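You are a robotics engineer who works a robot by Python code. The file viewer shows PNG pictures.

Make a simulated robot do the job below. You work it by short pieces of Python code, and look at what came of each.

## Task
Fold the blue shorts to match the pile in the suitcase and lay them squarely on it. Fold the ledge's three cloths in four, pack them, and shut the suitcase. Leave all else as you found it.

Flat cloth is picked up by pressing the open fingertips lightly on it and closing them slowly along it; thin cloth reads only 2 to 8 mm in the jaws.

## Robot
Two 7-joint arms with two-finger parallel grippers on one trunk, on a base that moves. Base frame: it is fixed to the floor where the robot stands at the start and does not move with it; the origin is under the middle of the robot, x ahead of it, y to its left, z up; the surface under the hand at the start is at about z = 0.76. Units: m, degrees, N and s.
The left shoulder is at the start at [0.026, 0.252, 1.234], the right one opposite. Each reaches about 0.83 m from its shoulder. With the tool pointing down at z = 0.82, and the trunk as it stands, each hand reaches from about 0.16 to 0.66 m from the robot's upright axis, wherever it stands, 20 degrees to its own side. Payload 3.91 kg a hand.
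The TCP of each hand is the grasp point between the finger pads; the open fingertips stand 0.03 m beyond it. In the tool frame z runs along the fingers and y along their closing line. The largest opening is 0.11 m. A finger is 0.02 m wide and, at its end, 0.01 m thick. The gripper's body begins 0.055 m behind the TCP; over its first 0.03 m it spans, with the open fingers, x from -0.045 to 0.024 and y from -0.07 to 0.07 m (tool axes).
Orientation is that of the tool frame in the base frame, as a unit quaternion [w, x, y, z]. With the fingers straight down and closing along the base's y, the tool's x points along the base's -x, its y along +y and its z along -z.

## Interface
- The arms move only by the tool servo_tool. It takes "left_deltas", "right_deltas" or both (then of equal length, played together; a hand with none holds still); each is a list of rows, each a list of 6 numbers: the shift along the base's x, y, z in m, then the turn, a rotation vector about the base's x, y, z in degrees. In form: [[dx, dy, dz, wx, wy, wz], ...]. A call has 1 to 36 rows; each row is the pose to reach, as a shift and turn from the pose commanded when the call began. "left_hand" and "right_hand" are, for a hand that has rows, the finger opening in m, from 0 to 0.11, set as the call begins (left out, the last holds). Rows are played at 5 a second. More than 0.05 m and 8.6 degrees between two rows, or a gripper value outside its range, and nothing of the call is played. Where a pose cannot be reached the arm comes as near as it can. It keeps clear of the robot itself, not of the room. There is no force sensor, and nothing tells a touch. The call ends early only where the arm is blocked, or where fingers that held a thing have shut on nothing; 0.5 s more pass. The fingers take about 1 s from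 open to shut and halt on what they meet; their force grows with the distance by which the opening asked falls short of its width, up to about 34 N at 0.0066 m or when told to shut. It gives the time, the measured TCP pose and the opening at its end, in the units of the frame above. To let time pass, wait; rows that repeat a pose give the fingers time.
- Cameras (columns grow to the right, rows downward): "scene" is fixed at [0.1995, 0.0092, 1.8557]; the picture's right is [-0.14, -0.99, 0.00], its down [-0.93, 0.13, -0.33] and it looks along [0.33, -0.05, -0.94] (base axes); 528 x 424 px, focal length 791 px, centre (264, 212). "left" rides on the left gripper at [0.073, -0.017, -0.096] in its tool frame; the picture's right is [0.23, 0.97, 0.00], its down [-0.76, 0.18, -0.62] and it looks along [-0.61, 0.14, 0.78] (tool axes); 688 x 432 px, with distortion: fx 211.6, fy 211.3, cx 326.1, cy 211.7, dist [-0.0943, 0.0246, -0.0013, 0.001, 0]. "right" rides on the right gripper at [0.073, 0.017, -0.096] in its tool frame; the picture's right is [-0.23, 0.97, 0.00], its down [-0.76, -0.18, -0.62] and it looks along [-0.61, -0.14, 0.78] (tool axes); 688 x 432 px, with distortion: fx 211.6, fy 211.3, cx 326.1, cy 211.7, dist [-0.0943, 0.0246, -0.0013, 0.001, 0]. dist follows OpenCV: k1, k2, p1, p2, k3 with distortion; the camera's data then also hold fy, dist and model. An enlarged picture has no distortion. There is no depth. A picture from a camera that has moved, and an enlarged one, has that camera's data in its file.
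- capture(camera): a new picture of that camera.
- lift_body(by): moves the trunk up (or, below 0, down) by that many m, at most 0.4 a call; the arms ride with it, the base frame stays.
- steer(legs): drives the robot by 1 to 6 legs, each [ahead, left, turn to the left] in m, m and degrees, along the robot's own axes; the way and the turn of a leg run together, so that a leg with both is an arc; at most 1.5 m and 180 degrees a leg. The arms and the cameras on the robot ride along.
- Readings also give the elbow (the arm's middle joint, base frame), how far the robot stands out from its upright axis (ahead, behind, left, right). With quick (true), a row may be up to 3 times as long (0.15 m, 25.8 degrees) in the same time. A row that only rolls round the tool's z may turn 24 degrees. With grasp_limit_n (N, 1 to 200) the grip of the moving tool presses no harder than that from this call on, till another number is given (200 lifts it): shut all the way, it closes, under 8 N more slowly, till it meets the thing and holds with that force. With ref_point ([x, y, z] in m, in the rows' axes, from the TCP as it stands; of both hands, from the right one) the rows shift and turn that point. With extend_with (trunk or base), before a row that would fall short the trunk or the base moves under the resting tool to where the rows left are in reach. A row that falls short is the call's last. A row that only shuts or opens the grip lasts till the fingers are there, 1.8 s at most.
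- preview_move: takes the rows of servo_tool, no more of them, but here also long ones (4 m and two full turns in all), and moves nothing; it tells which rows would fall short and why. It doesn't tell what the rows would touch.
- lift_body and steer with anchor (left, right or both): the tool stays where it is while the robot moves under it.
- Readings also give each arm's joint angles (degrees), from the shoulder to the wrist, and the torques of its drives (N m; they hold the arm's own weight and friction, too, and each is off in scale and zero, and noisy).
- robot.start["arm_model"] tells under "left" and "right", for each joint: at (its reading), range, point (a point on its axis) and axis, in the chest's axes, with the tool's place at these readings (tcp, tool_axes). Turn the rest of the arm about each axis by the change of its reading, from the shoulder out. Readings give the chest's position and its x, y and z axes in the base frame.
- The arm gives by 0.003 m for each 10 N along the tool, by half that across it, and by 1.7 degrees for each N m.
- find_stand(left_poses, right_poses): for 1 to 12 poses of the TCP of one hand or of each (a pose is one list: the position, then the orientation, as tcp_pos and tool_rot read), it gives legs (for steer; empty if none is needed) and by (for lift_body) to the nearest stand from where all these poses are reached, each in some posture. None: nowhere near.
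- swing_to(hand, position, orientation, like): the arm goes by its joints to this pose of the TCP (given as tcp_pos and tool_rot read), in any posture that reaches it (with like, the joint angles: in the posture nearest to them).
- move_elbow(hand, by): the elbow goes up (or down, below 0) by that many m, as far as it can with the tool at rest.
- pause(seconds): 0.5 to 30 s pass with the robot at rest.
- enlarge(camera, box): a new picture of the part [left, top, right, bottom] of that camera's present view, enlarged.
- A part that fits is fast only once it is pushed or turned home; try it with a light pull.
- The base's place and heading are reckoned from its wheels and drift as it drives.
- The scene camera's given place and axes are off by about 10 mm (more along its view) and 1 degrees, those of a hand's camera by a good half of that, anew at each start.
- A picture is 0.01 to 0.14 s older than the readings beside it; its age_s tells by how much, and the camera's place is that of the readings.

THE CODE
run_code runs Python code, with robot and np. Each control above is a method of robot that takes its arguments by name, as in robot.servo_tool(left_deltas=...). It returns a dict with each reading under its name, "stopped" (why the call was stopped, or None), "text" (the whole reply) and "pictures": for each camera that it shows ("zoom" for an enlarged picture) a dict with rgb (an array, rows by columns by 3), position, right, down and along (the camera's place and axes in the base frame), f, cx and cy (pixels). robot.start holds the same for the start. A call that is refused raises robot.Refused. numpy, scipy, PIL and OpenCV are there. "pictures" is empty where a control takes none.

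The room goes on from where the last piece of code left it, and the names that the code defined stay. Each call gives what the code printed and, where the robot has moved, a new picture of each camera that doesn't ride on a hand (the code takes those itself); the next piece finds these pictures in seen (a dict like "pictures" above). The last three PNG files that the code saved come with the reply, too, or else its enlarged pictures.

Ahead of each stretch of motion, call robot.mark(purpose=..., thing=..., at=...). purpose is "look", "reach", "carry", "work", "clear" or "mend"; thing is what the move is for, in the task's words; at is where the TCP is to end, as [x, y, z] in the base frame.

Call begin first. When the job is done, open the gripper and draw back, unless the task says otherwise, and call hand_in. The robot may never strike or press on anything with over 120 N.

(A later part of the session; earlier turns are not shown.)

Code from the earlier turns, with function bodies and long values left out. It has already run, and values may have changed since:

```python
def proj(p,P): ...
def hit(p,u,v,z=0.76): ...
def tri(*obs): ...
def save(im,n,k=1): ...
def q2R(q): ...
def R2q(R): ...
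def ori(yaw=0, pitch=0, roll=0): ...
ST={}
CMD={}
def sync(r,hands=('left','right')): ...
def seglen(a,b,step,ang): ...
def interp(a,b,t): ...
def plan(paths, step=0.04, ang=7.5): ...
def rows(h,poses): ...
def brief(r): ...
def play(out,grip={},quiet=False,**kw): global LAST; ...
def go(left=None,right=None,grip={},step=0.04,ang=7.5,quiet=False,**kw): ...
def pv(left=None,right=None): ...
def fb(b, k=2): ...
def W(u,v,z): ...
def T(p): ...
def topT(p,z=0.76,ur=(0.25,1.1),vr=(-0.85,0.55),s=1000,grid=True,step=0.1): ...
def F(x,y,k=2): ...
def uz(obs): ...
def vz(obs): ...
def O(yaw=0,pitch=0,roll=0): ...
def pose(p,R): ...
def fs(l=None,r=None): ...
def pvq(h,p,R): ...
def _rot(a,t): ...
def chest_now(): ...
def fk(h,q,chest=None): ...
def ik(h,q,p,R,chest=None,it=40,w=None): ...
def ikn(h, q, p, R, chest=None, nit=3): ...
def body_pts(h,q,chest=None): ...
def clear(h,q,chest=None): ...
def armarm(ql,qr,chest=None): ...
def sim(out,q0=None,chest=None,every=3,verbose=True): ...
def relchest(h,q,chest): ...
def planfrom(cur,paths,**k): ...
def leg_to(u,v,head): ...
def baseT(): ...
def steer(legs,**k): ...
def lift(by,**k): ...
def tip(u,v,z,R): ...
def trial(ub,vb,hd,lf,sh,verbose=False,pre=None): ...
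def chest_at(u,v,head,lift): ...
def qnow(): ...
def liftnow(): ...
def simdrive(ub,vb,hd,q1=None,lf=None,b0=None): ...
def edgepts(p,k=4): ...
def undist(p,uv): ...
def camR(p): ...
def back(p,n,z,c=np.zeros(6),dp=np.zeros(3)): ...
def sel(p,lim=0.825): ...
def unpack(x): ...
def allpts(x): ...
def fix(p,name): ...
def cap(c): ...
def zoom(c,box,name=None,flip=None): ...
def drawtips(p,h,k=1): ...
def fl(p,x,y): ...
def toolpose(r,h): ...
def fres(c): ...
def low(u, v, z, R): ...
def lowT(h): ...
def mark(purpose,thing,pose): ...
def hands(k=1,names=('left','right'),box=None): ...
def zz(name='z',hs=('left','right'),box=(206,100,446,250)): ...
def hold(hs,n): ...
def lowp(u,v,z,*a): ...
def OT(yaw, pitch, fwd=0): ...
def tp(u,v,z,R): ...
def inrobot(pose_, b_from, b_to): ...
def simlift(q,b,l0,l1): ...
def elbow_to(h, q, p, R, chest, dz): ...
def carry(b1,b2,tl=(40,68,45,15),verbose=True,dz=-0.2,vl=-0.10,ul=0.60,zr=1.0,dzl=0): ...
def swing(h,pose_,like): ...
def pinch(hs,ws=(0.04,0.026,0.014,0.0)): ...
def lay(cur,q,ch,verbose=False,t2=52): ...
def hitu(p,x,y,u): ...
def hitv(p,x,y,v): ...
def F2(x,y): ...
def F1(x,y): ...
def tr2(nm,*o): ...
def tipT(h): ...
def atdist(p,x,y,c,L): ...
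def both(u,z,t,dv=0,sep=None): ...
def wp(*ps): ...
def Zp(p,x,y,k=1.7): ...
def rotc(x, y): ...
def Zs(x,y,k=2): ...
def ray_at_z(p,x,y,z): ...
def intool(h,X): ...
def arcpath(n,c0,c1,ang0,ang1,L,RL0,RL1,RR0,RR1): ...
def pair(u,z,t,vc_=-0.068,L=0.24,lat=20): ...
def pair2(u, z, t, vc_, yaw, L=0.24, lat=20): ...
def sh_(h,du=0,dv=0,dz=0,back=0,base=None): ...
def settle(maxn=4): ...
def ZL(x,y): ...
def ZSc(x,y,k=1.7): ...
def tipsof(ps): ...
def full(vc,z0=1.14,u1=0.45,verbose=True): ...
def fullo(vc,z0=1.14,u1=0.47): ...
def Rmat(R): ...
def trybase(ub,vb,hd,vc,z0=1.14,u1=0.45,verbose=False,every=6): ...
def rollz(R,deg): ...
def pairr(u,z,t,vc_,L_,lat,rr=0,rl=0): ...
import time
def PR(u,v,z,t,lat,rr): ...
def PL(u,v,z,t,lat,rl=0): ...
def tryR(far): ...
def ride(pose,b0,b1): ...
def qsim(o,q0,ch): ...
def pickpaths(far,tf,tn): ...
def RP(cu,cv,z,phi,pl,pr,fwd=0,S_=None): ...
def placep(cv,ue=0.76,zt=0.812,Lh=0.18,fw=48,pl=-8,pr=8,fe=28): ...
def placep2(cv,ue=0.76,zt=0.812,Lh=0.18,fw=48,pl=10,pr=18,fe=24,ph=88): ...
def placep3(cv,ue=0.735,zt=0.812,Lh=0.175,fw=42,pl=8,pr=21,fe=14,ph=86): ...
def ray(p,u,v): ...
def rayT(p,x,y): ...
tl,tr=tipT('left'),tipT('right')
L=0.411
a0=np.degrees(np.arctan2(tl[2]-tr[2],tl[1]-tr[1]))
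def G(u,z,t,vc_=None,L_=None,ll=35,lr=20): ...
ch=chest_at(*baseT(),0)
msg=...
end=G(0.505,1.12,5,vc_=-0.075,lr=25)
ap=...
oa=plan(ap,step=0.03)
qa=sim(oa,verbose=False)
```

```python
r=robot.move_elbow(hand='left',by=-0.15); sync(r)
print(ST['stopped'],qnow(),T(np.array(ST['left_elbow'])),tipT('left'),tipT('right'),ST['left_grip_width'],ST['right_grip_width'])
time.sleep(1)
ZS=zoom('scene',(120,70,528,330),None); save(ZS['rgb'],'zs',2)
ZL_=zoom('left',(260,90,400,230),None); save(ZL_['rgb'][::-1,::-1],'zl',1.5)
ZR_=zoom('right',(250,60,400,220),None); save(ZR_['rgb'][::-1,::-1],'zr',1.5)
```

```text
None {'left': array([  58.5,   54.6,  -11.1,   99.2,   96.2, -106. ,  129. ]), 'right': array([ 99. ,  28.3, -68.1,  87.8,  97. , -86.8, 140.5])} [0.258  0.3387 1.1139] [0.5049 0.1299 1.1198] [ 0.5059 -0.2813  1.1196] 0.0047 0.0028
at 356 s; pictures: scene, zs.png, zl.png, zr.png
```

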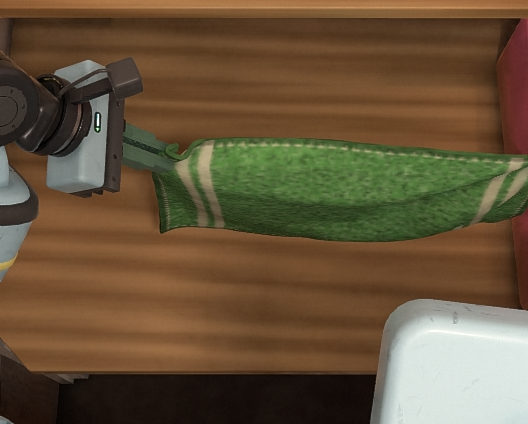

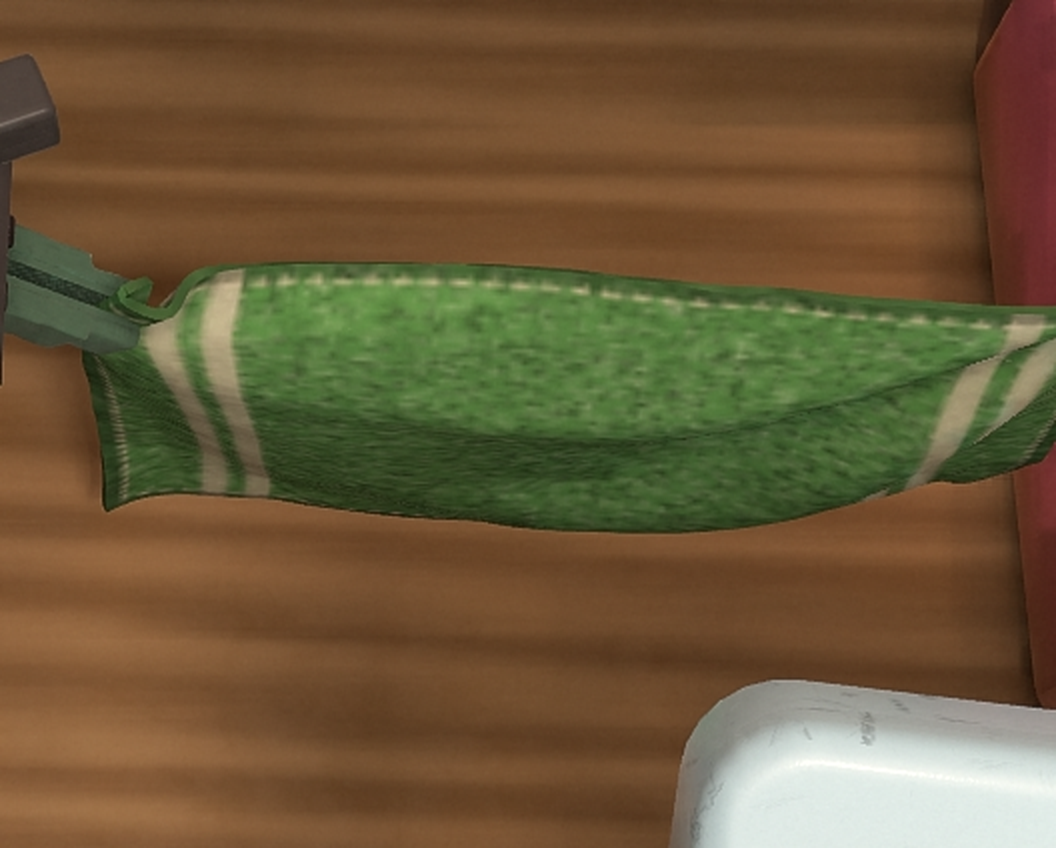

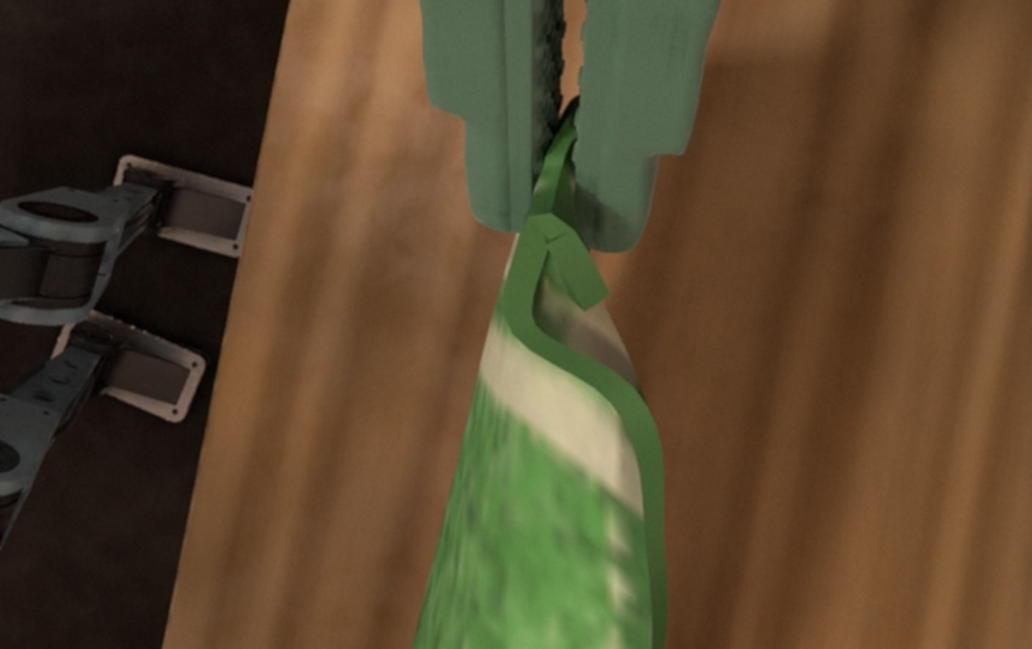

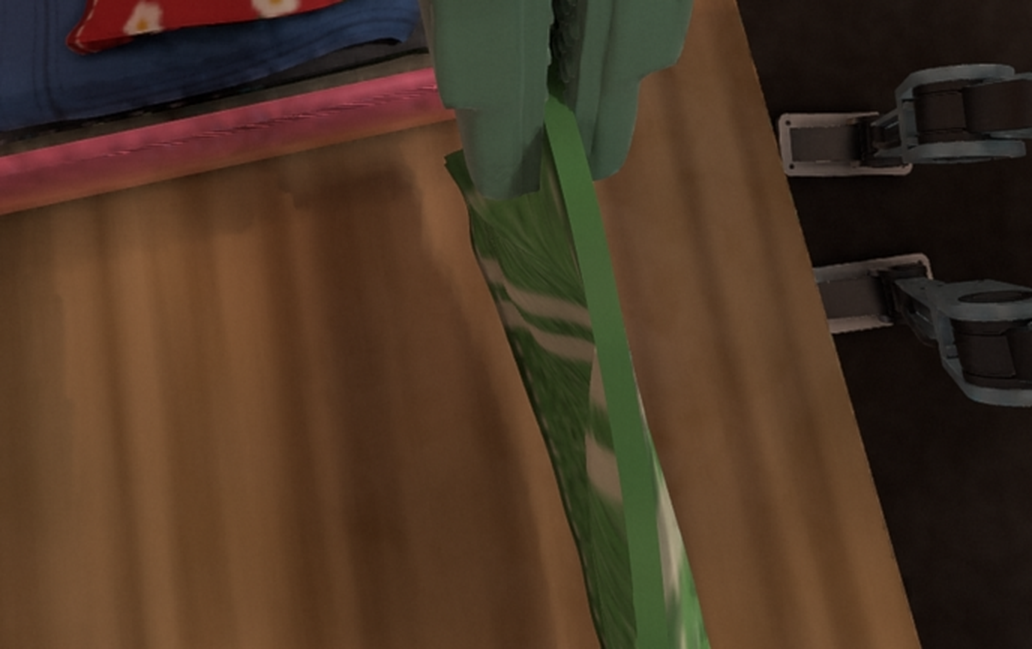

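```python
tr2('BR',(ZS,*Zs(1040,460,2)),(ZR_,*Zp(ZR_,447,155,1.5)))
for z in (0.86,0.83,0.80):
    print(z,'BL',np.round(T(hit(ZS,*Zs(108,510,2),z)),3),'mid',np.round(T(hit(ZS,*Zs(640,532,2),z)),3),'BR',np.round(T(hit(ZR_,*Zp(ZR_,447,155,1.5),z)),3),'hem',np.round(T(hit(ZR_,*Zp(ZR_,590,640,1.5),z)),3))
vc=-0.04
fa=wp(G(0.40,1.115,-5,vc_=-0.07,ll=30),G(0.293,1.09,-18,vc_=-0.065,ll=25))
fb_=wp(G(0.293,1.0,-18,vc_=-0.06,ll=25),G(0.36,0.985,-10,vc_=-0.05,ll=27),G(0.46,0.96,5,ll=30),G(0.615,0.90,20,ll=30,lr=12))
o=plan({h:fa[h]+fb_[h] for h in fa},step=0.035); q2=sim(o,every=2)
```

```text
BR [ 0.5314 -0.304   0.8815] 0.0037
0.86 BL [0.508 0.165 0.86 ] mid [ 0.497 -0.106  0.86 ] BR [ 0.535 -0.303  0.86 ] hem [ 0.515 -0.09   0.86 ]
0.83 BL [0.517 0.169 0.83 ] mid [ 0.506 -0.11   0.83 ] BR [ 0.536 -0.306  0.83 ] hem [ 0.515 -0.076  0.83 ]
0.8 BL [0.526 0.172 0.8  ] mid [ 0.515 -0.115  0.8  ] BR [ 0.538 -0.308  0.8  ] hem [ 0.515 -0.062  0.8  ]
 0 | l tcp[0.47 0.15 1.14] el[0.24 0.36 1.13] j[  55   61  -12  105  102 -104  133] e=0.000 (0.068, 'wallL', 'elbow') | r tcp[ 0.47 -0.29  1.15] el[ 0.27 -0.59  1.22] j[ 99  30 -68  94  99 -89 146] e=0.000 (0.094, 'wallR', 'elbow') 0.353
 2 | l tcp[0.4  0.15 1.14] el[0.19 0.39 1.15] j[  47   71   -9  116  112 -102  141] e=0.000 (0.036, 'wallL', 'elbow') | r tcp[ 0.4  -0.29  1.14] el[ 0.26 -0.6   1.22] j[ 99  33 -69 105 104 -93 158] e=0.000 (0.082, 'wallR', 'elbow') 0.336
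 4 | l tcp[0.34 0.15 1.12] el[0.14 0.42 1.19] j[ 23  81   8 125 120 -98 143] e=0.000 (0.013, 'wallL', 'elbow') | r tcp[ 0.34 -0.28  1.13] el[ 0.25 -0.62  1.21] j[ 98  36 -71 115 111 -90 166] e=0.000 (0.065, 'wallR', 'elbow') 0.327
 6 | l tcp[0.3  0.15 1.09] el[0.12 0.41 1.15] j[   6   74   21  130  116 -102  146] e=0.000 (0.017, 'wallL', 'elbow') | r tcp[ 0.3  -0.28  1.09] el[ 0.24 -0.63  1.21] j[ 98  39 -79 121 112 -84 167] e=0.000 (0.054, 'wallR', 'elbow') 0.322
 8 | l tcp[0.3  0.16 1.03] el[0.11 0.4  1.11] j[   0   68   18  129  106 -101  140] e=0.000 (0.024, 'wallL', 'elbow') | r tcp[ 0.3  -0.28  1.03] el[ 0.24 -0.63  1.19] j[ 95  39 -86 120 105 -78 164] e=0.000 (0.055, 'wallR', 'elbow') 0.322
10 | l tcp[0.36 0.17 1.01] el[0.13 0.4  1.12] j[ 11  69   7 120 101 -94 131] e=0.000 (0.028, 'wallL', 'elbow') | r tcp[ 0.36 -0.27  1.01] el[ 0.26 -0.61  1.19] j[ 95  35 -87 111  99 -75 158] e=0.000 (0.075, 'wallR', 'elbow') 0.328
12 | l tcp[0.43 0.18 0.99] el[0.15 0.39 1.1 ] j[ 20  65  -1 112  94 -89 121] e=0.000 (0.041, 'wallL', 'elbow') | r tcp[ 0.43 -0.26  1.  ] el[ 0.27 -0.59  1.19] j[ 94  31 -88 103  90 -71 153] e=0.000 (0.093, 'wallR', 'elbow') 0.333
14 | l tcp[0.49 0.18 0.97] el[0.18 0.37 1.07] j[ 29  59  -8 102  87 -86 112] e=0.000 (0.063, 'wallL', 'elbow') | r tcp[ 0.49 -0.25  0.98] el[ 0.28 -0.56  1.18] j[ 94  26 -90  93  83 -67 148] e=0.000 (0.11, 'caseL', 'body') 0.332
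16 | l tcp[0.55 0.18 0.95] el[0.21 0.34 1.05] j[ 38  52 -13  90  80 -82 104] e=0.000 (0.07, 'wallL2', 'fore') | r tcp[ 0.55 -0.25  0.95] el[ 0.3  -0.53  1.17] j[ 93  20 -91  80  78 -63 142] e=0.000 (0.086, 'caseL', 'body') 0.323
18 | l tcp[0.61 0.18 0.92] el[0.24 0.3  1.05] j[ 46  45 -17  76  75 -77  93] e=0.000 (0.074, 'ledge', 'wrist') | r tcp[ 0.6  -0.25  0.93] el[ 0.31 -0.49  1.16] j[ 91  12 -93  64  75 -58 136] e=0.000 (0.063, 'caseL', 'body') 0.315
worst {'left': (0.013, 'wallL', 'elbow', 4), 'right': (0.054, 'wallR', 'elbow', 6)} arms (0.315, 'cam', 'cam', 18) ikerr 0.0002
at 356 s; pictures: none, as the robot has not moved
```

```python
for vn,tn,ll in ((-0.09,-25,20),(-0.10,-25,15),(-0.085,-30,15)):
    fa=wp(G(0.40,1.10,-10,vc_=-0.08,ll=27),G(0.297,1.065,tn,vc_=vn,ll=ll))
    fb_=wp(G(0.297,0.985,tn,vc_=vn,ll=ll),G(0.36,0.972,-12,vc_=-0.07,ll=22),G(0.46,0.955,5,vc_=-0.045,ll=28),G(0.615,0.895,20,ll=30,lr=12))
    o=plan({h:fa[h]+fb_[h] for h in fa},step=0.035); print(vn,tn,ll,qsim(o,None,None)[1])
q2=sim(o,every=2)
```

```text
-0.09 -25 20 worst {'left': (0.021, 'wallL', 'elbow', 10), 'right': (0.046, 'wallR', 'elbow', 7)} arms (0.309, 'cam', 'cam', 5) ikerr 0.0001
-0.1 -25 15 worst {'left': (0.019, 'wallL', 'elbow', 10), 'right': (0.041, 'wallR', 'elbow', 6)} arms (0.296, 'cam', 'cam', 7) ikerr 0.0001
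-0.085 -30 15 worst {'left': (0.018, 'wallL', 'elbow', 12), 'right': (0.055, 'wallR', 'elbow', 7)} arms (0.296, 'cam', 'cam', 8) ikerr 0.0001
 0 | l tcp[0.47 0.14 1.14] el[0.24 0.36 1.13] j[  57   60  -14  104  102 -105  134] e=0.000 (0.071, 'wallL', 'elbow') | r tcp[ 0.47 -0.29  1.14] el[ 0.27 -0.59  1.22] j[ 99  30 -69  93 100 -90 146] e=0.000 (0.095, 'wallR', 'elbow') 0.35
 2 | l tcp[0.4  0.14 1.13] el[0.21 0.39 1.15] j[  54   69  -19  114  111 -104  144] e=0.000 (0.044, 'wallL', 'elbow') | r tcp[ 0.4  -0.3   1.13] el[ 0.26 -0.6   1.21] j[ 97  33 -69 102 106 -94 155] e=0.000 (0.082, 'wallR', 'elbow') 0.328
 4 | l tcp[0.36 0.13 1.11] el[0.2  0.39 1.17] j[  57   73  -28  120  117 -105  150] e=0.000 (0.036, 'wallL', 'elbow') | r tcp[ 0.36 -0.3   1.11] el[ 0.25 -0.61  1.2 ] j[ 94  35 -71 107 113 -95 160] e=0.000 (0.07, 'wallR', 'elbow') 0.312
 6 | l tcp[0.31 0.13 1.09] el[0.2  0.4  1.18] j[  59   75  -36  125  121 -107  156] e=0.000 (0.033, 'wallL', 'elbow') | r tcp[ 0.31 -0.3   1.09] el[ 0.24 -0.62  1.19] j[ 93  38 -75 112 120 -93 164] e=0.000 (0.057, 'wallR', 'elbow') 0.297
 8 | l tcp[0.31 0.13 1.04] el[0.19 0.4  1.17] j[  53   75  -41  124  114 -101  150] e=0.000 (0.031, 'wallL', 'elbow') | r tcp[ 0.31 -0.3   1.04] el[ 0.24 -0.63  1.17] j[ 89  39 -80 111 115 -89 160] e=0.000 (0.055, 'wallR', 'elbow') 0.296
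10 | l tcp[0.33 0.13 1.01] el[0.18 0.4  1.17] j[ 49  77 -41 123 108 -93 143] e=0.000 (0.027, 'wallL', 'elbow') | r tcp[ 0.33 -0.3   1.01] el[ 0.24 -0.62  1.16] j[ 88  38 -81 110 107 -85 157] e=0.000 (0.06, 'wallR', 'elbow') 0.302
12 | l tcp[0.37 0.15 1.  ] el[0.16 0.41 1.19] j[ 46  82 -39 121 104 -81 134] e=0.000 (0.018, 'wallL', 'elbow') | r tcp[ 0.37 -0.29  1.  ] el[ 0.24 -0.61  1.16] j[ 89  37 -82 110  97 -80 155] e=0.000 (0.066, 'wallR', 'elbow') 0.315
14 | l tcp[0.43 0.17 0.99] el[0.17 0.41 1.18] j[ 45  80 -38 113 101 -73 123] e=0.000 (0.021, 'wallL', 'elbow') | r tcp[ 0.43 -0.27  0.99] el[ 0.26 -0.59  1.16] j[ 89  32 -83 103  88 -75 151] e=0.000 (0.089, 'wallR', 'elbow') 0.325
16 | l tcp[0.49 0.18 0.97] el[0.18 0.4  1.15] j[ 46  74 -38 103  98 -68 114] e=0.000 (0.034, 'wallL', 'elbow') | r tcp[ 0.49 -0.26  0.97] el[ 0.28 -0.57  1.16] j[ 89  26 -84  93  80 -70 147] e=0.000 (0.105, 'caseF', 'body') 0.327
18 | l tcp[0.55 0.18 0.94] el[0.21 0.37 1.12] j[ 50  64 -39  90  93 -67 105] e=0.000 (0.06, 'wallL', 'elbow') | r tcp[ 0.55 -0.26  0.95] el[ 0.29 -0.53  1.15] j[ 89  20 -86  80  74 -66 141] e=0.000 (0.08, 'caseL', 'body') 0.321
20 | l tcp[0.61 0.18 0.92] el[0.25 0.33 1.09] j[ 54  55 -39  75  90 -64  94] e=0.000 (0.065, 'wallL2', 'fore') | r tcp[ 0.6  -0.25  0.92] el[ 0.3  -0.48  1.14] j[ 88  11 -87  64  70 -60 135] e=0.000 (0.058, 'caseL', 'body') 0.315
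worst {'left': (0.018, 'wallL', 'elbow', 12), 'right': (0.055, 'wallR', 'elbow', 7)} arms (0.296, 'cam', 'cam', 8) ikerr 0.0001
at 356 s; pictures: none, as the robot has not moved
```

```python
best=None
for vn,tn,ll in ((-0.09,-8,40),(-0.10,-12,35),(-0.10,0,40),(-0.11,-10,30),(-0.10,-15,45)):
    fa=wp(G(0.40,1.09,-3,vc_=-0.085,ll=ll),G(0.297,1.06,tn,vc_=vn,ll=ll))
    fb_=wp(G(0.297,0.985,tn,vc_=vn,ll=ll),G(0.36,0.972,tn/2,vc_=vn+0.02,ll=ll-3),G(0.46,0.955,5,vc_=-0.055,ll=32),G(0.615,0.895,20,ll=30,lr=12))
    o=plan({h:fa[h]+fb_[h] for h in fa},step=0.035); print(vn,tn,ll,qsim(o,None,None)[1])
```

```text
-0.09 -8 40 worst {'left': (0.039, 'wallL', 'elbow', 4), 'right': (0.027, 'wallR', 'elbow', 9)} arms (0.315, 'cam', 'cam', 20) ikerr 0.0001
-0.1 -12 35 worst {'left': (0.03, 'wallL', 'elbow', 5), 'right': (0.025, 'wallR', 'elbow', 8)} arms (0.315, 'cam', 'cam', 19) ikerr 0.0001
-0.1 0 40 worst {'left': (0.039, 'wallL', 'elbow', 4), 'right': (0.014, 'wallR', 'elbow', 8)} arms (0.315, 'cam', 'cam', 20) ikerr 0.0001
-0.11 -10 30 worst {'left': (0.024, 'wallL', 'elbow', 6), 'right': (0.017, 'wallR', 'elbow', 9)} arms (0.315, 'cam', 'cam', 20) ikerr 0.0002
-0.1 -15 45 worst {'left': (0.044, 'wallL', 'elbow', 4), 'right': (0.029, 'wallR', 'elbow', 7)} arms (0.315, 'cam', 'cam', 19) ikerr 0.0001
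at 356 s; pictures: none, as the robot has not moved
```

```python
vn,tn,ll=-0.083,-15,45
fa=wp(G(0.40,1.10,-5,vc_=-0.08,ll=40),G(0.292,1.07,tn,vc_=vn,ll=ll))
fb_=wp(G(0.292,0.98,tn,vc_=vn,ll=ll),G(0.36,0.968,-8,vc_=vn+0.015,ll=42),G(0.46,0.95,5,vc_=-0.05,ll=36),G(0.615,0.895,20,ll=32,lr=12))
o=plan({h:fa[h]+fb_[h] for h in fa},step=0.03); print(qsim(o,None,None)[1])
mark('work','green towel, first fold',fb_['right'][-1])
r=play(plan(fa,step=0.025),quiet=True)
print(ST['stopped'],ST['left_grip_width'],ST['right_grip_width'],T(np.array(ST['left_elbow'])),T(np.array(ST['right_elbow'])))
time.sleep(1.5)
P=hands(1.3)
```

```text
worst {'left': (0.036, 'wallL', 'elbow', 4), 'right': (0.037, 'wallR', 'elbow', 8)} arms (0.321, 'cam', 'cam', 23) ikerr 0.0001
None 0.0047 0.0028 [0.0807 0.3927 1.0819] [ 0.2289 -0.6377  1.1898]
at 360 s; pictures: scene, hands.png
```

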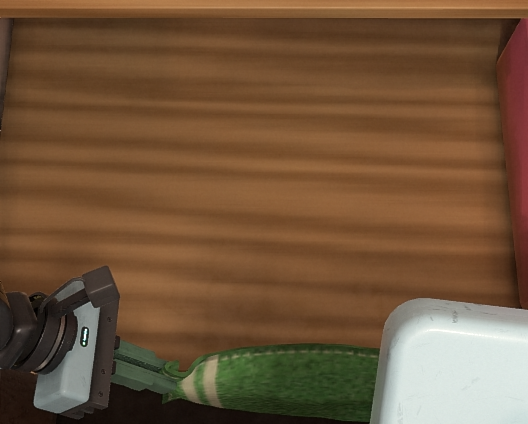

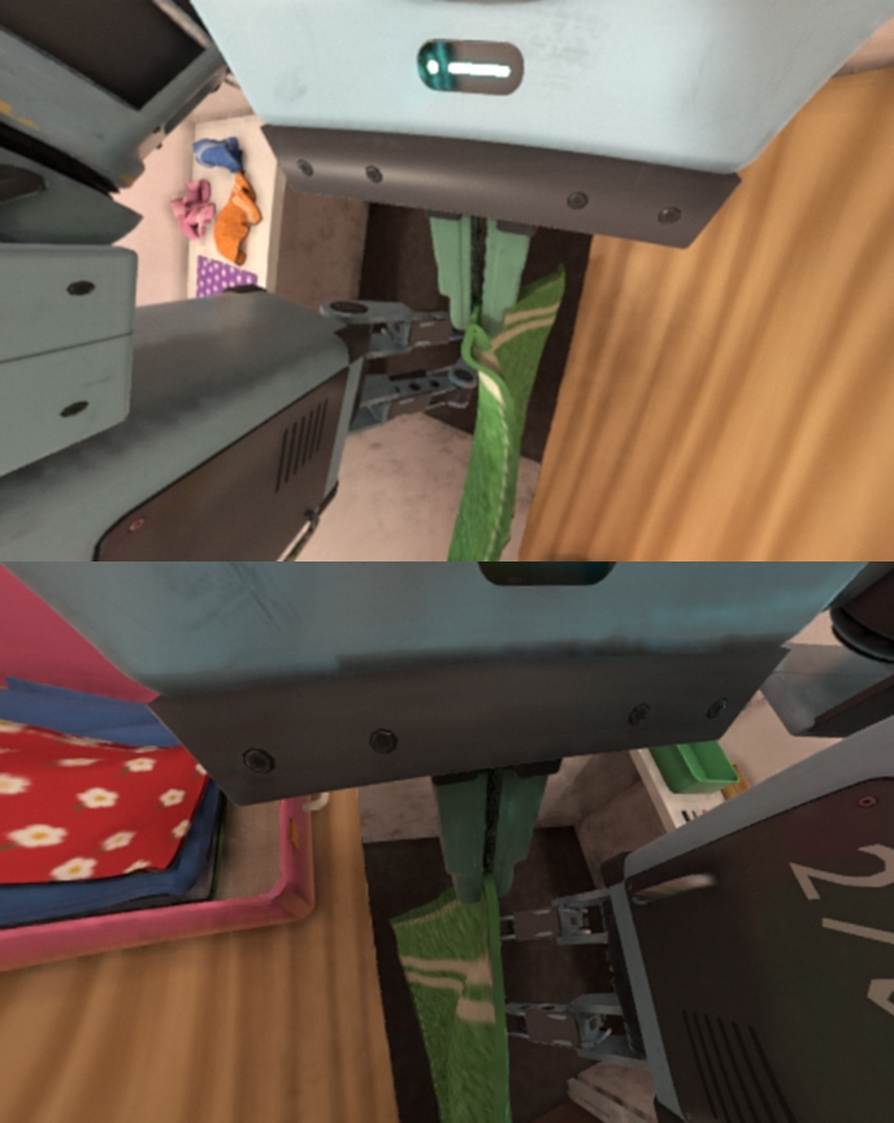

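```python
r=play(plan(fb_,step=0.024),quiet=True)
print(ST['stopped'],ST['left_grip_width'],ST['right_grip_width'])
ZS=zoom('scene',(110,80,528,380),None); save(ZS['rgb'],'zs',2)
P=hands(1.3)
```

```text
None 0.0047 0.0028
at 367 s; pictures: scene, zs.png, hands.png
```

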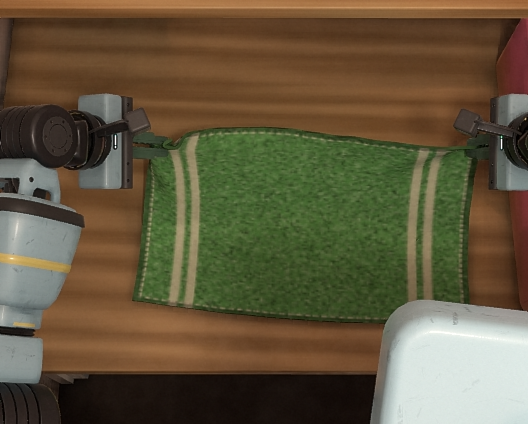

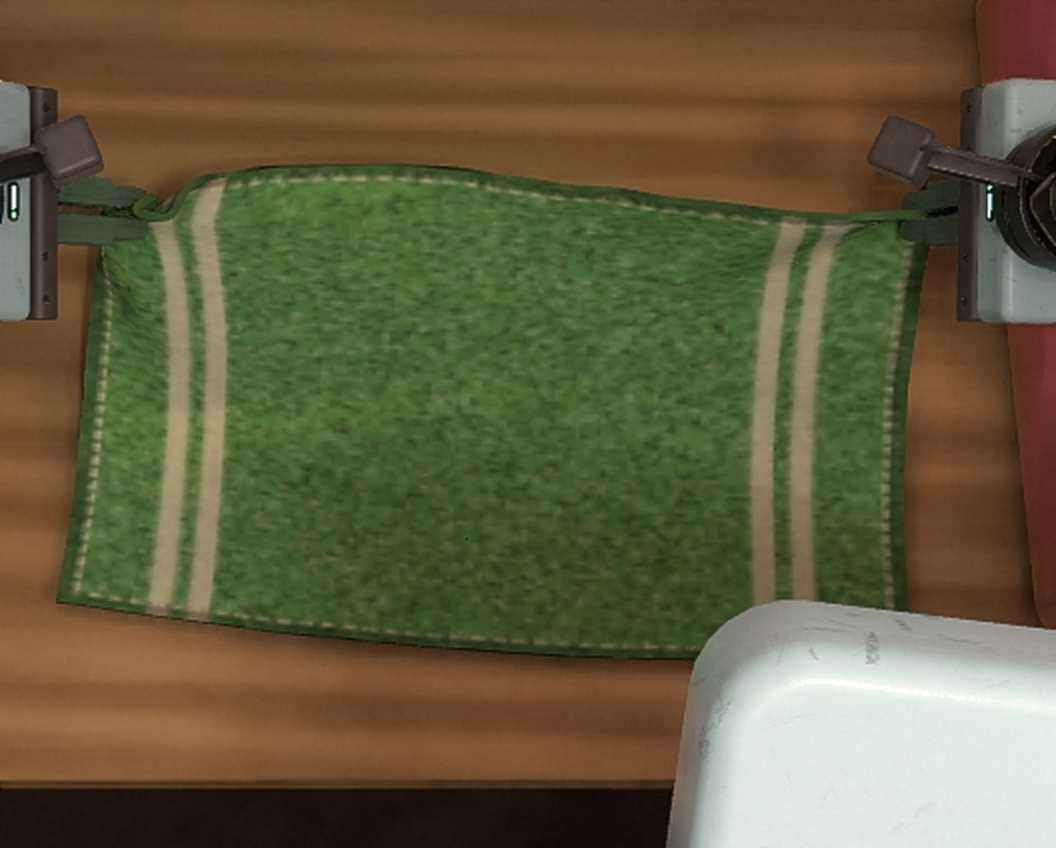

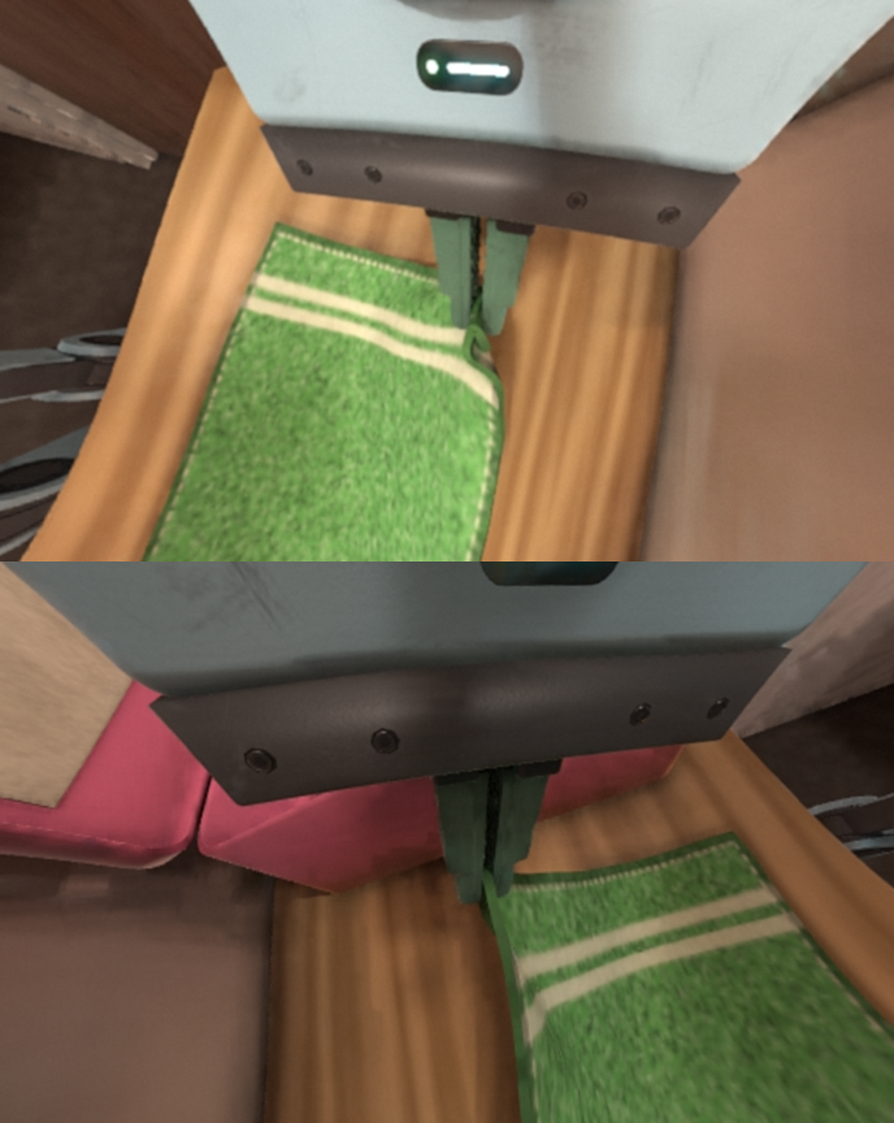

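```python
for px in ((57,602),(200,622),(400,647),(600,659),(690,660),(907,600),(905,450),(80,430)):
    print(px,np.round(T(hit(ZS,*Zs(*px,2),0.762)),3))
print('L',np.round(T(hit(P['left'],*F(277,223,1.3),0.762)),3),np.round(T(hit(P['left'],*F(145,556,1.3),0.762)),3))
print('R',np.round(T(hit(P['right'],*F(733,833-561.6,1.3),0.762)),3),np.round(T(hit(P['right'],*F(890,1035-561.6,1.3),0.762)),3))
print(tipT('left'),tipT('right'))
ZL_=zoom('left',(270,110,390,220),None); save(ZL_['rgb'][::-1,::-1],'zl',1.5)
Z2=zoom('scene',(120,110,220,190),None); save(Z2['rgb'],'z2',1.5)
```

```text
(57, 602) [0.439 0.214 0.762]
(200, 622) [0.428 0.134 0.762]
(400, 647) [0.414 0.023 0.762]
(600, 659) [ 0.407 -0.088  0.762]
(690, 660) [ 0.407 -0.138  0.762]
(907, 600) [ 0.441 -0.261  0.762]
(905, 450) [ 0.528 -0.267  0.762]
(80, 430) [0.539 0.206 0.762]
L [0.438 0.213 0.762] [ 0.41  -0.084  0.762]
R [ 0.411 -0.257  0.762] [ 0.414 -0.111  0.762]
[0.6149 0.1653 0.8953] [ 0.6149 -0.2452  0.895 ]
at 367 s; pictures: zl.png, z2.png
```

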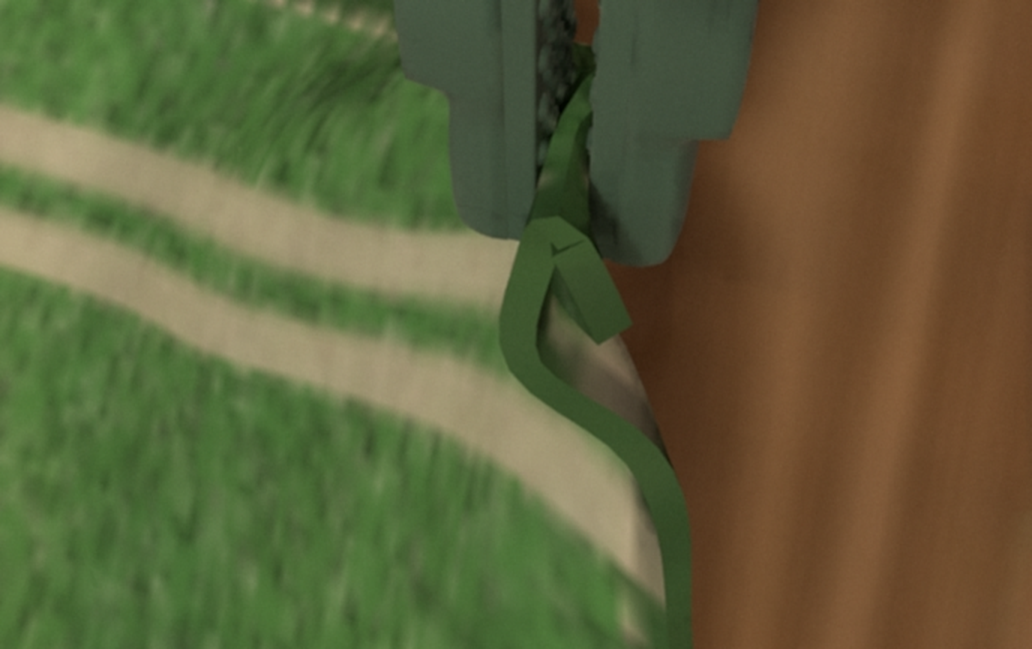

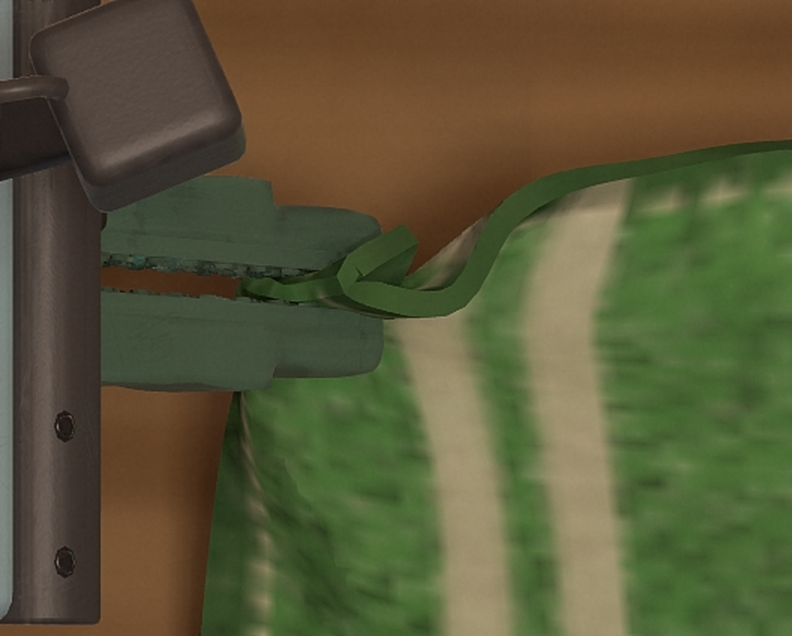

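```python
w1={'left':PL(0.585,0.168,0.883,26,32),'right':PR(0.562,-0.245,0.897,26,10,0)}
w2={'left':PL(0.525,0.170,0.843,35,30),'right':PR(0.495,-0.245,0.85,35,7,0)}
w3={'left':PL(0.474,0.171,0.798,43,28),'right':PR(0.437,-0.244,0.798,43,5,0)}
o=plan(wp(w1,w2,w3),step=0.022); q2=sim(o,every=3)
```

```text
0 | l tcp[0.6  0.18 0.91] el[0.23 0.3  1.03] j[ 41  45 -12  78  76 -76  90] e=0.000 (0.077, 'wallL2', 'motor') | r tcp[ 0.59 -0.25  0.92] el[ 0.3  -0.5   1.13] j[ 85  15 -84  72  63 -62 140] e=0.000 (0.058, 'caseL', 'body') 0.32
 3 | l tcp[0.56 0.18 0.9 ] el[0.18 0.32 1.02] j[ 27  47  -7  89  76 -67  89] e=0.000 (0.076, 'wallL2', 'motor') | r tcp[ 0.53 -0.25  0.91] el[ 0.28 -0.54  1.12] j[ 82  21 -89  91  48 -64 157] e=0.000 (0.046, 'caseL', 'body') 0.315
 6 | l tcp[0.51 0.19 0.86] el[0.11 0.33 1.01] j[ 10  47   0  99  73 -55  87] e=0.000 (0.081, 'wallL2', 'motor') | r tcp[ 0.48 -0.25  0.87] el[ 0.24 -0.55  1.05] j[ 68  24 -84 102  26 -70 163] e=0.000 (0.029, 'caseF', 'body') 0.308
 9 | l tcp[0.47 0.19 0.83] el[0.06 0.33 1.  ] j[ -2  44   4 103  71 -44  81] e=0.000 (0.067, 'table', 'body') | r tcp[ 0.43 -0.25  0.83] el[ 0.17 -0.54  0.99] j[ 51  25 -77 107   5 -72 161] e=0.000 (0.032, 'caseF', 'body') 0.3
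10 | l tcp[0.46 0.19 0.82] el[0.04 0.33 0.99] j[ -5  42   5 104  70 -41  78] e=0.000 (0.053, 'table', 'body') | r tcp[ 0.42 -0.25  0.82] el[ 0.15 -0.54  0.97] j[ 46  25 -75 108  -1 -71 161] e=0.000 (0.035, 'caseF', 'body') 0.298
worst {'left': (0.053, 'table', 'body', 10), 'right': (0.029, 'caseF', 'body', 6)} arms (0.298, 'cam', 'cam', 10) ikerr 0.0001
at 367 s; pictures: none, as the robot has not moved
```

```python
r=play(o,quiet=True)
print(ST['stopped'],ST['left_grip_width'],ST['right_grip_width'])
ZS=zoom('scene',(90,130,500,400),None); save(ZS['rgb'],'zs',2)
P=hands(1.3)
```

```text
None 0.0043 0.0028
at 370 s; pictures: scene, zs.png, hands.png
```

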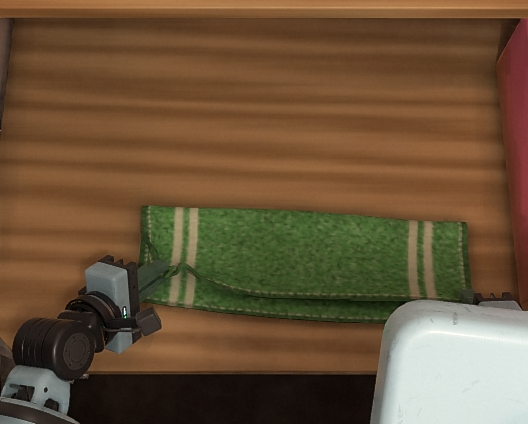

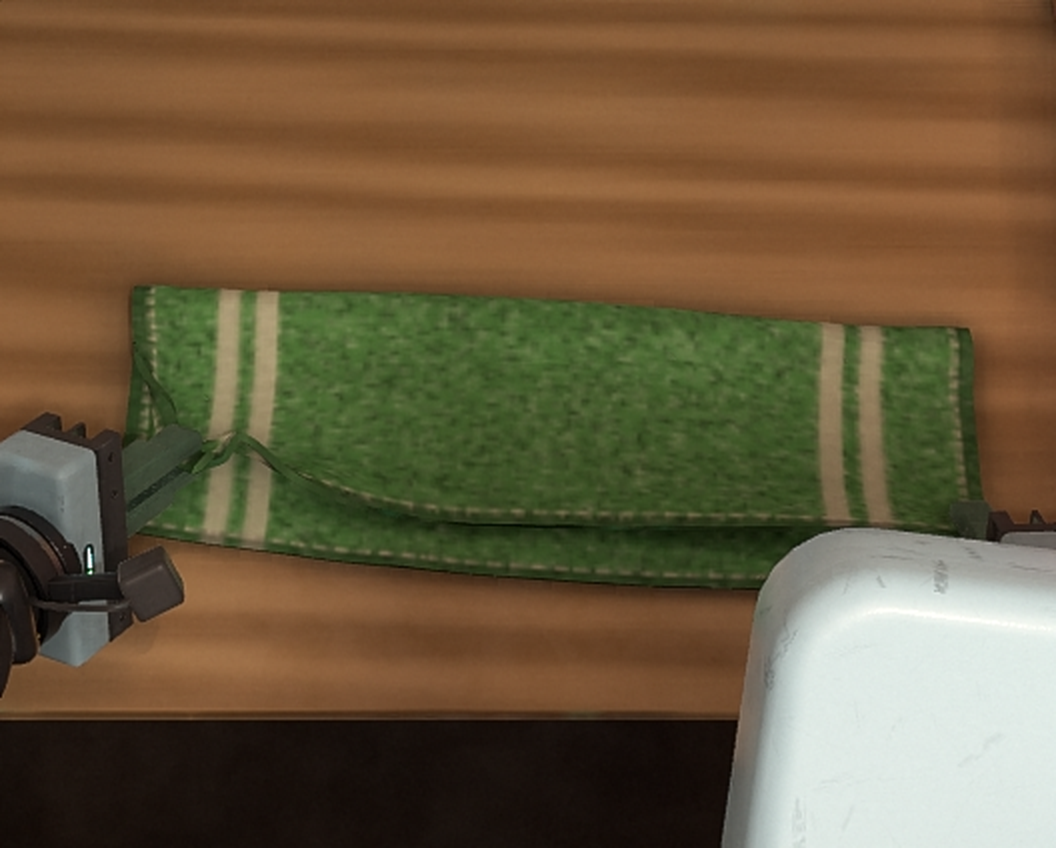

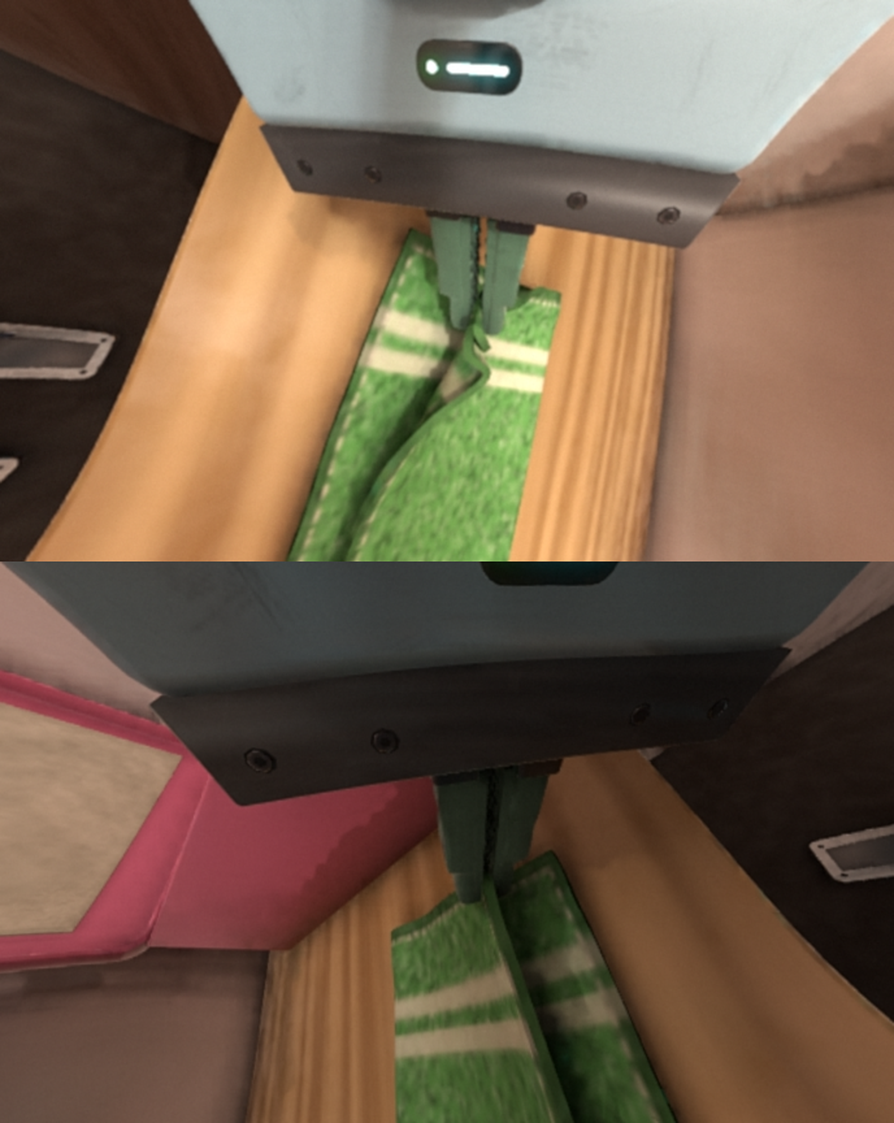

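```python
w4={'left':PL(0.449,0.174,0.779,47,30),'right':PR(0.412,-0.245,0.777,46,5,0)}
o=plan(wp(w4),step=0.01); q2=sim(o,verbose=False)
r=play(o,quiet=True)
print(ST['stopped'],ST['left_grip_width'],ST['right_grip_width'])
ZS=zoom('scene',(90,130,500,400),None); save(ZS['rgb'],'zs',2)
P=hands(1.3)
```

```text
worst {'left': (0.025, 'table', 'body', 3), 'right': (0.037, 'caseF', 'body', 0)} arms (0.3, 'cam', 'cam', 0) ikerr 0.0001
None 0.0043 0.0028
at 371 s; pictures: scene, zs.png, hands.png
```

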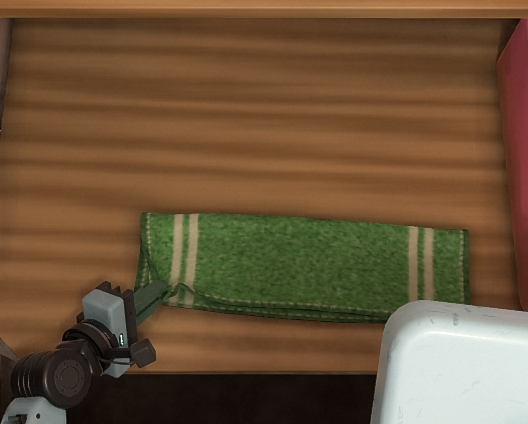

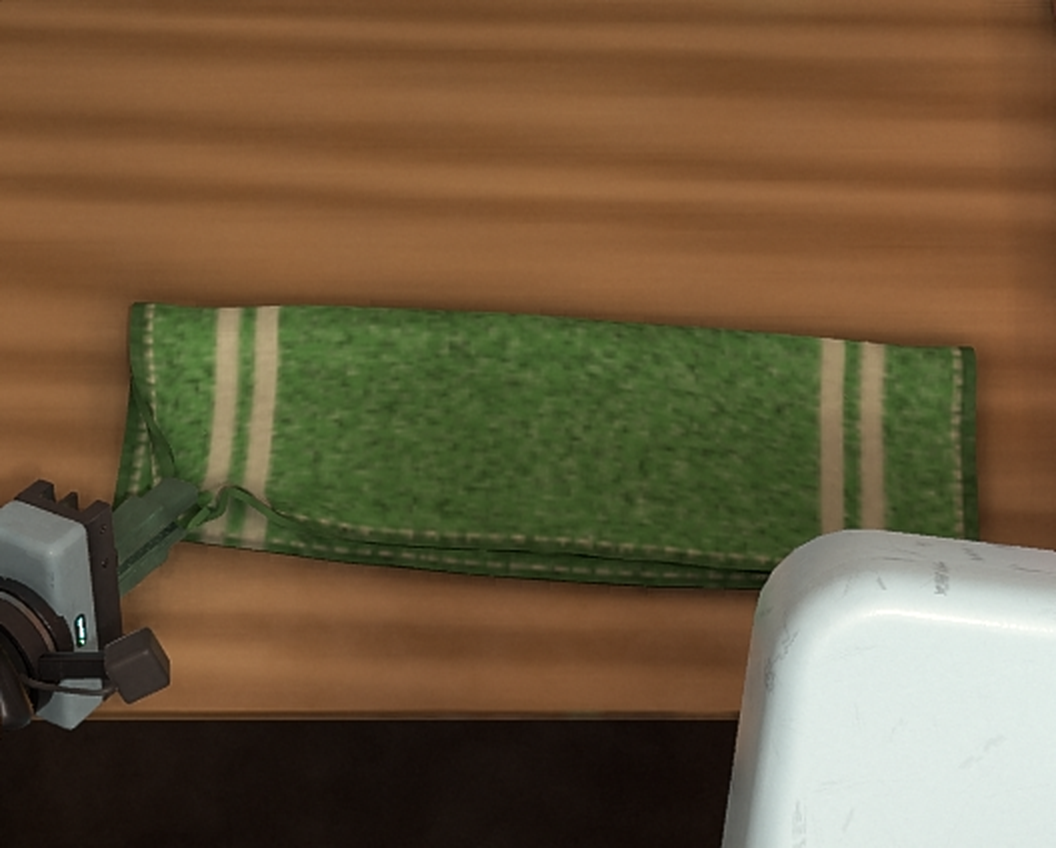

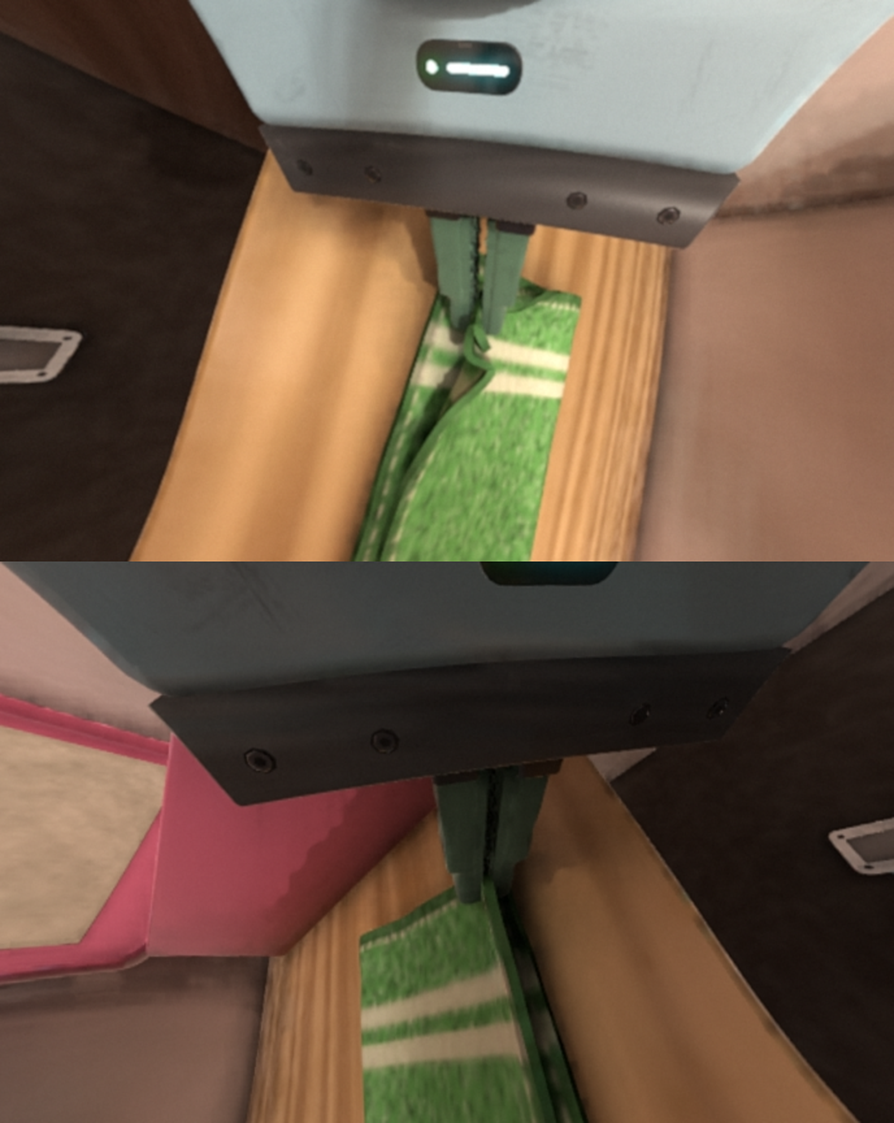

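```python
r=go(left=[sh_('left',du=-0.006)],right=[sh_('right',du=-0.005)],quiet=True)
mark('clear','green towel',sh_('right',du=-0.04,dz=0.04))
r=go(left=[sh_('left',dz=0.002)],right=[sh_('right',dz=0.001)],grip={'left':0.02,'right':0.016},quiet=True)
r=go(left=[sh_('left',du=-0.018,dv=0.022,dz=0.003),sh_('left',du=-0.03,dv=0.045,dz=0.012),sh_('left',du=-0.035,dv=0.05,dz=0.06)],right=[sh_('right',du=-0.015,dv=-0.002,dz=0.002),sh_('right',du=-0.03,dv=-0.002,dz=0.012),sh_('right',du=-0.035,dv=0.01,dz=0.06)],step=0.015,quiet=True)
print(ST['stopped'],T(np.array(ST['left_elbow'])))
ZS=zoom('scene',(90,130,500,400),None); save(ZS['rgb'],'zs',2)
P=hands(1.3)
```

```text
None [-0.0315  0.35    1.039 ]
at 374 s; pictures: scene, zs.png, hands.png
```

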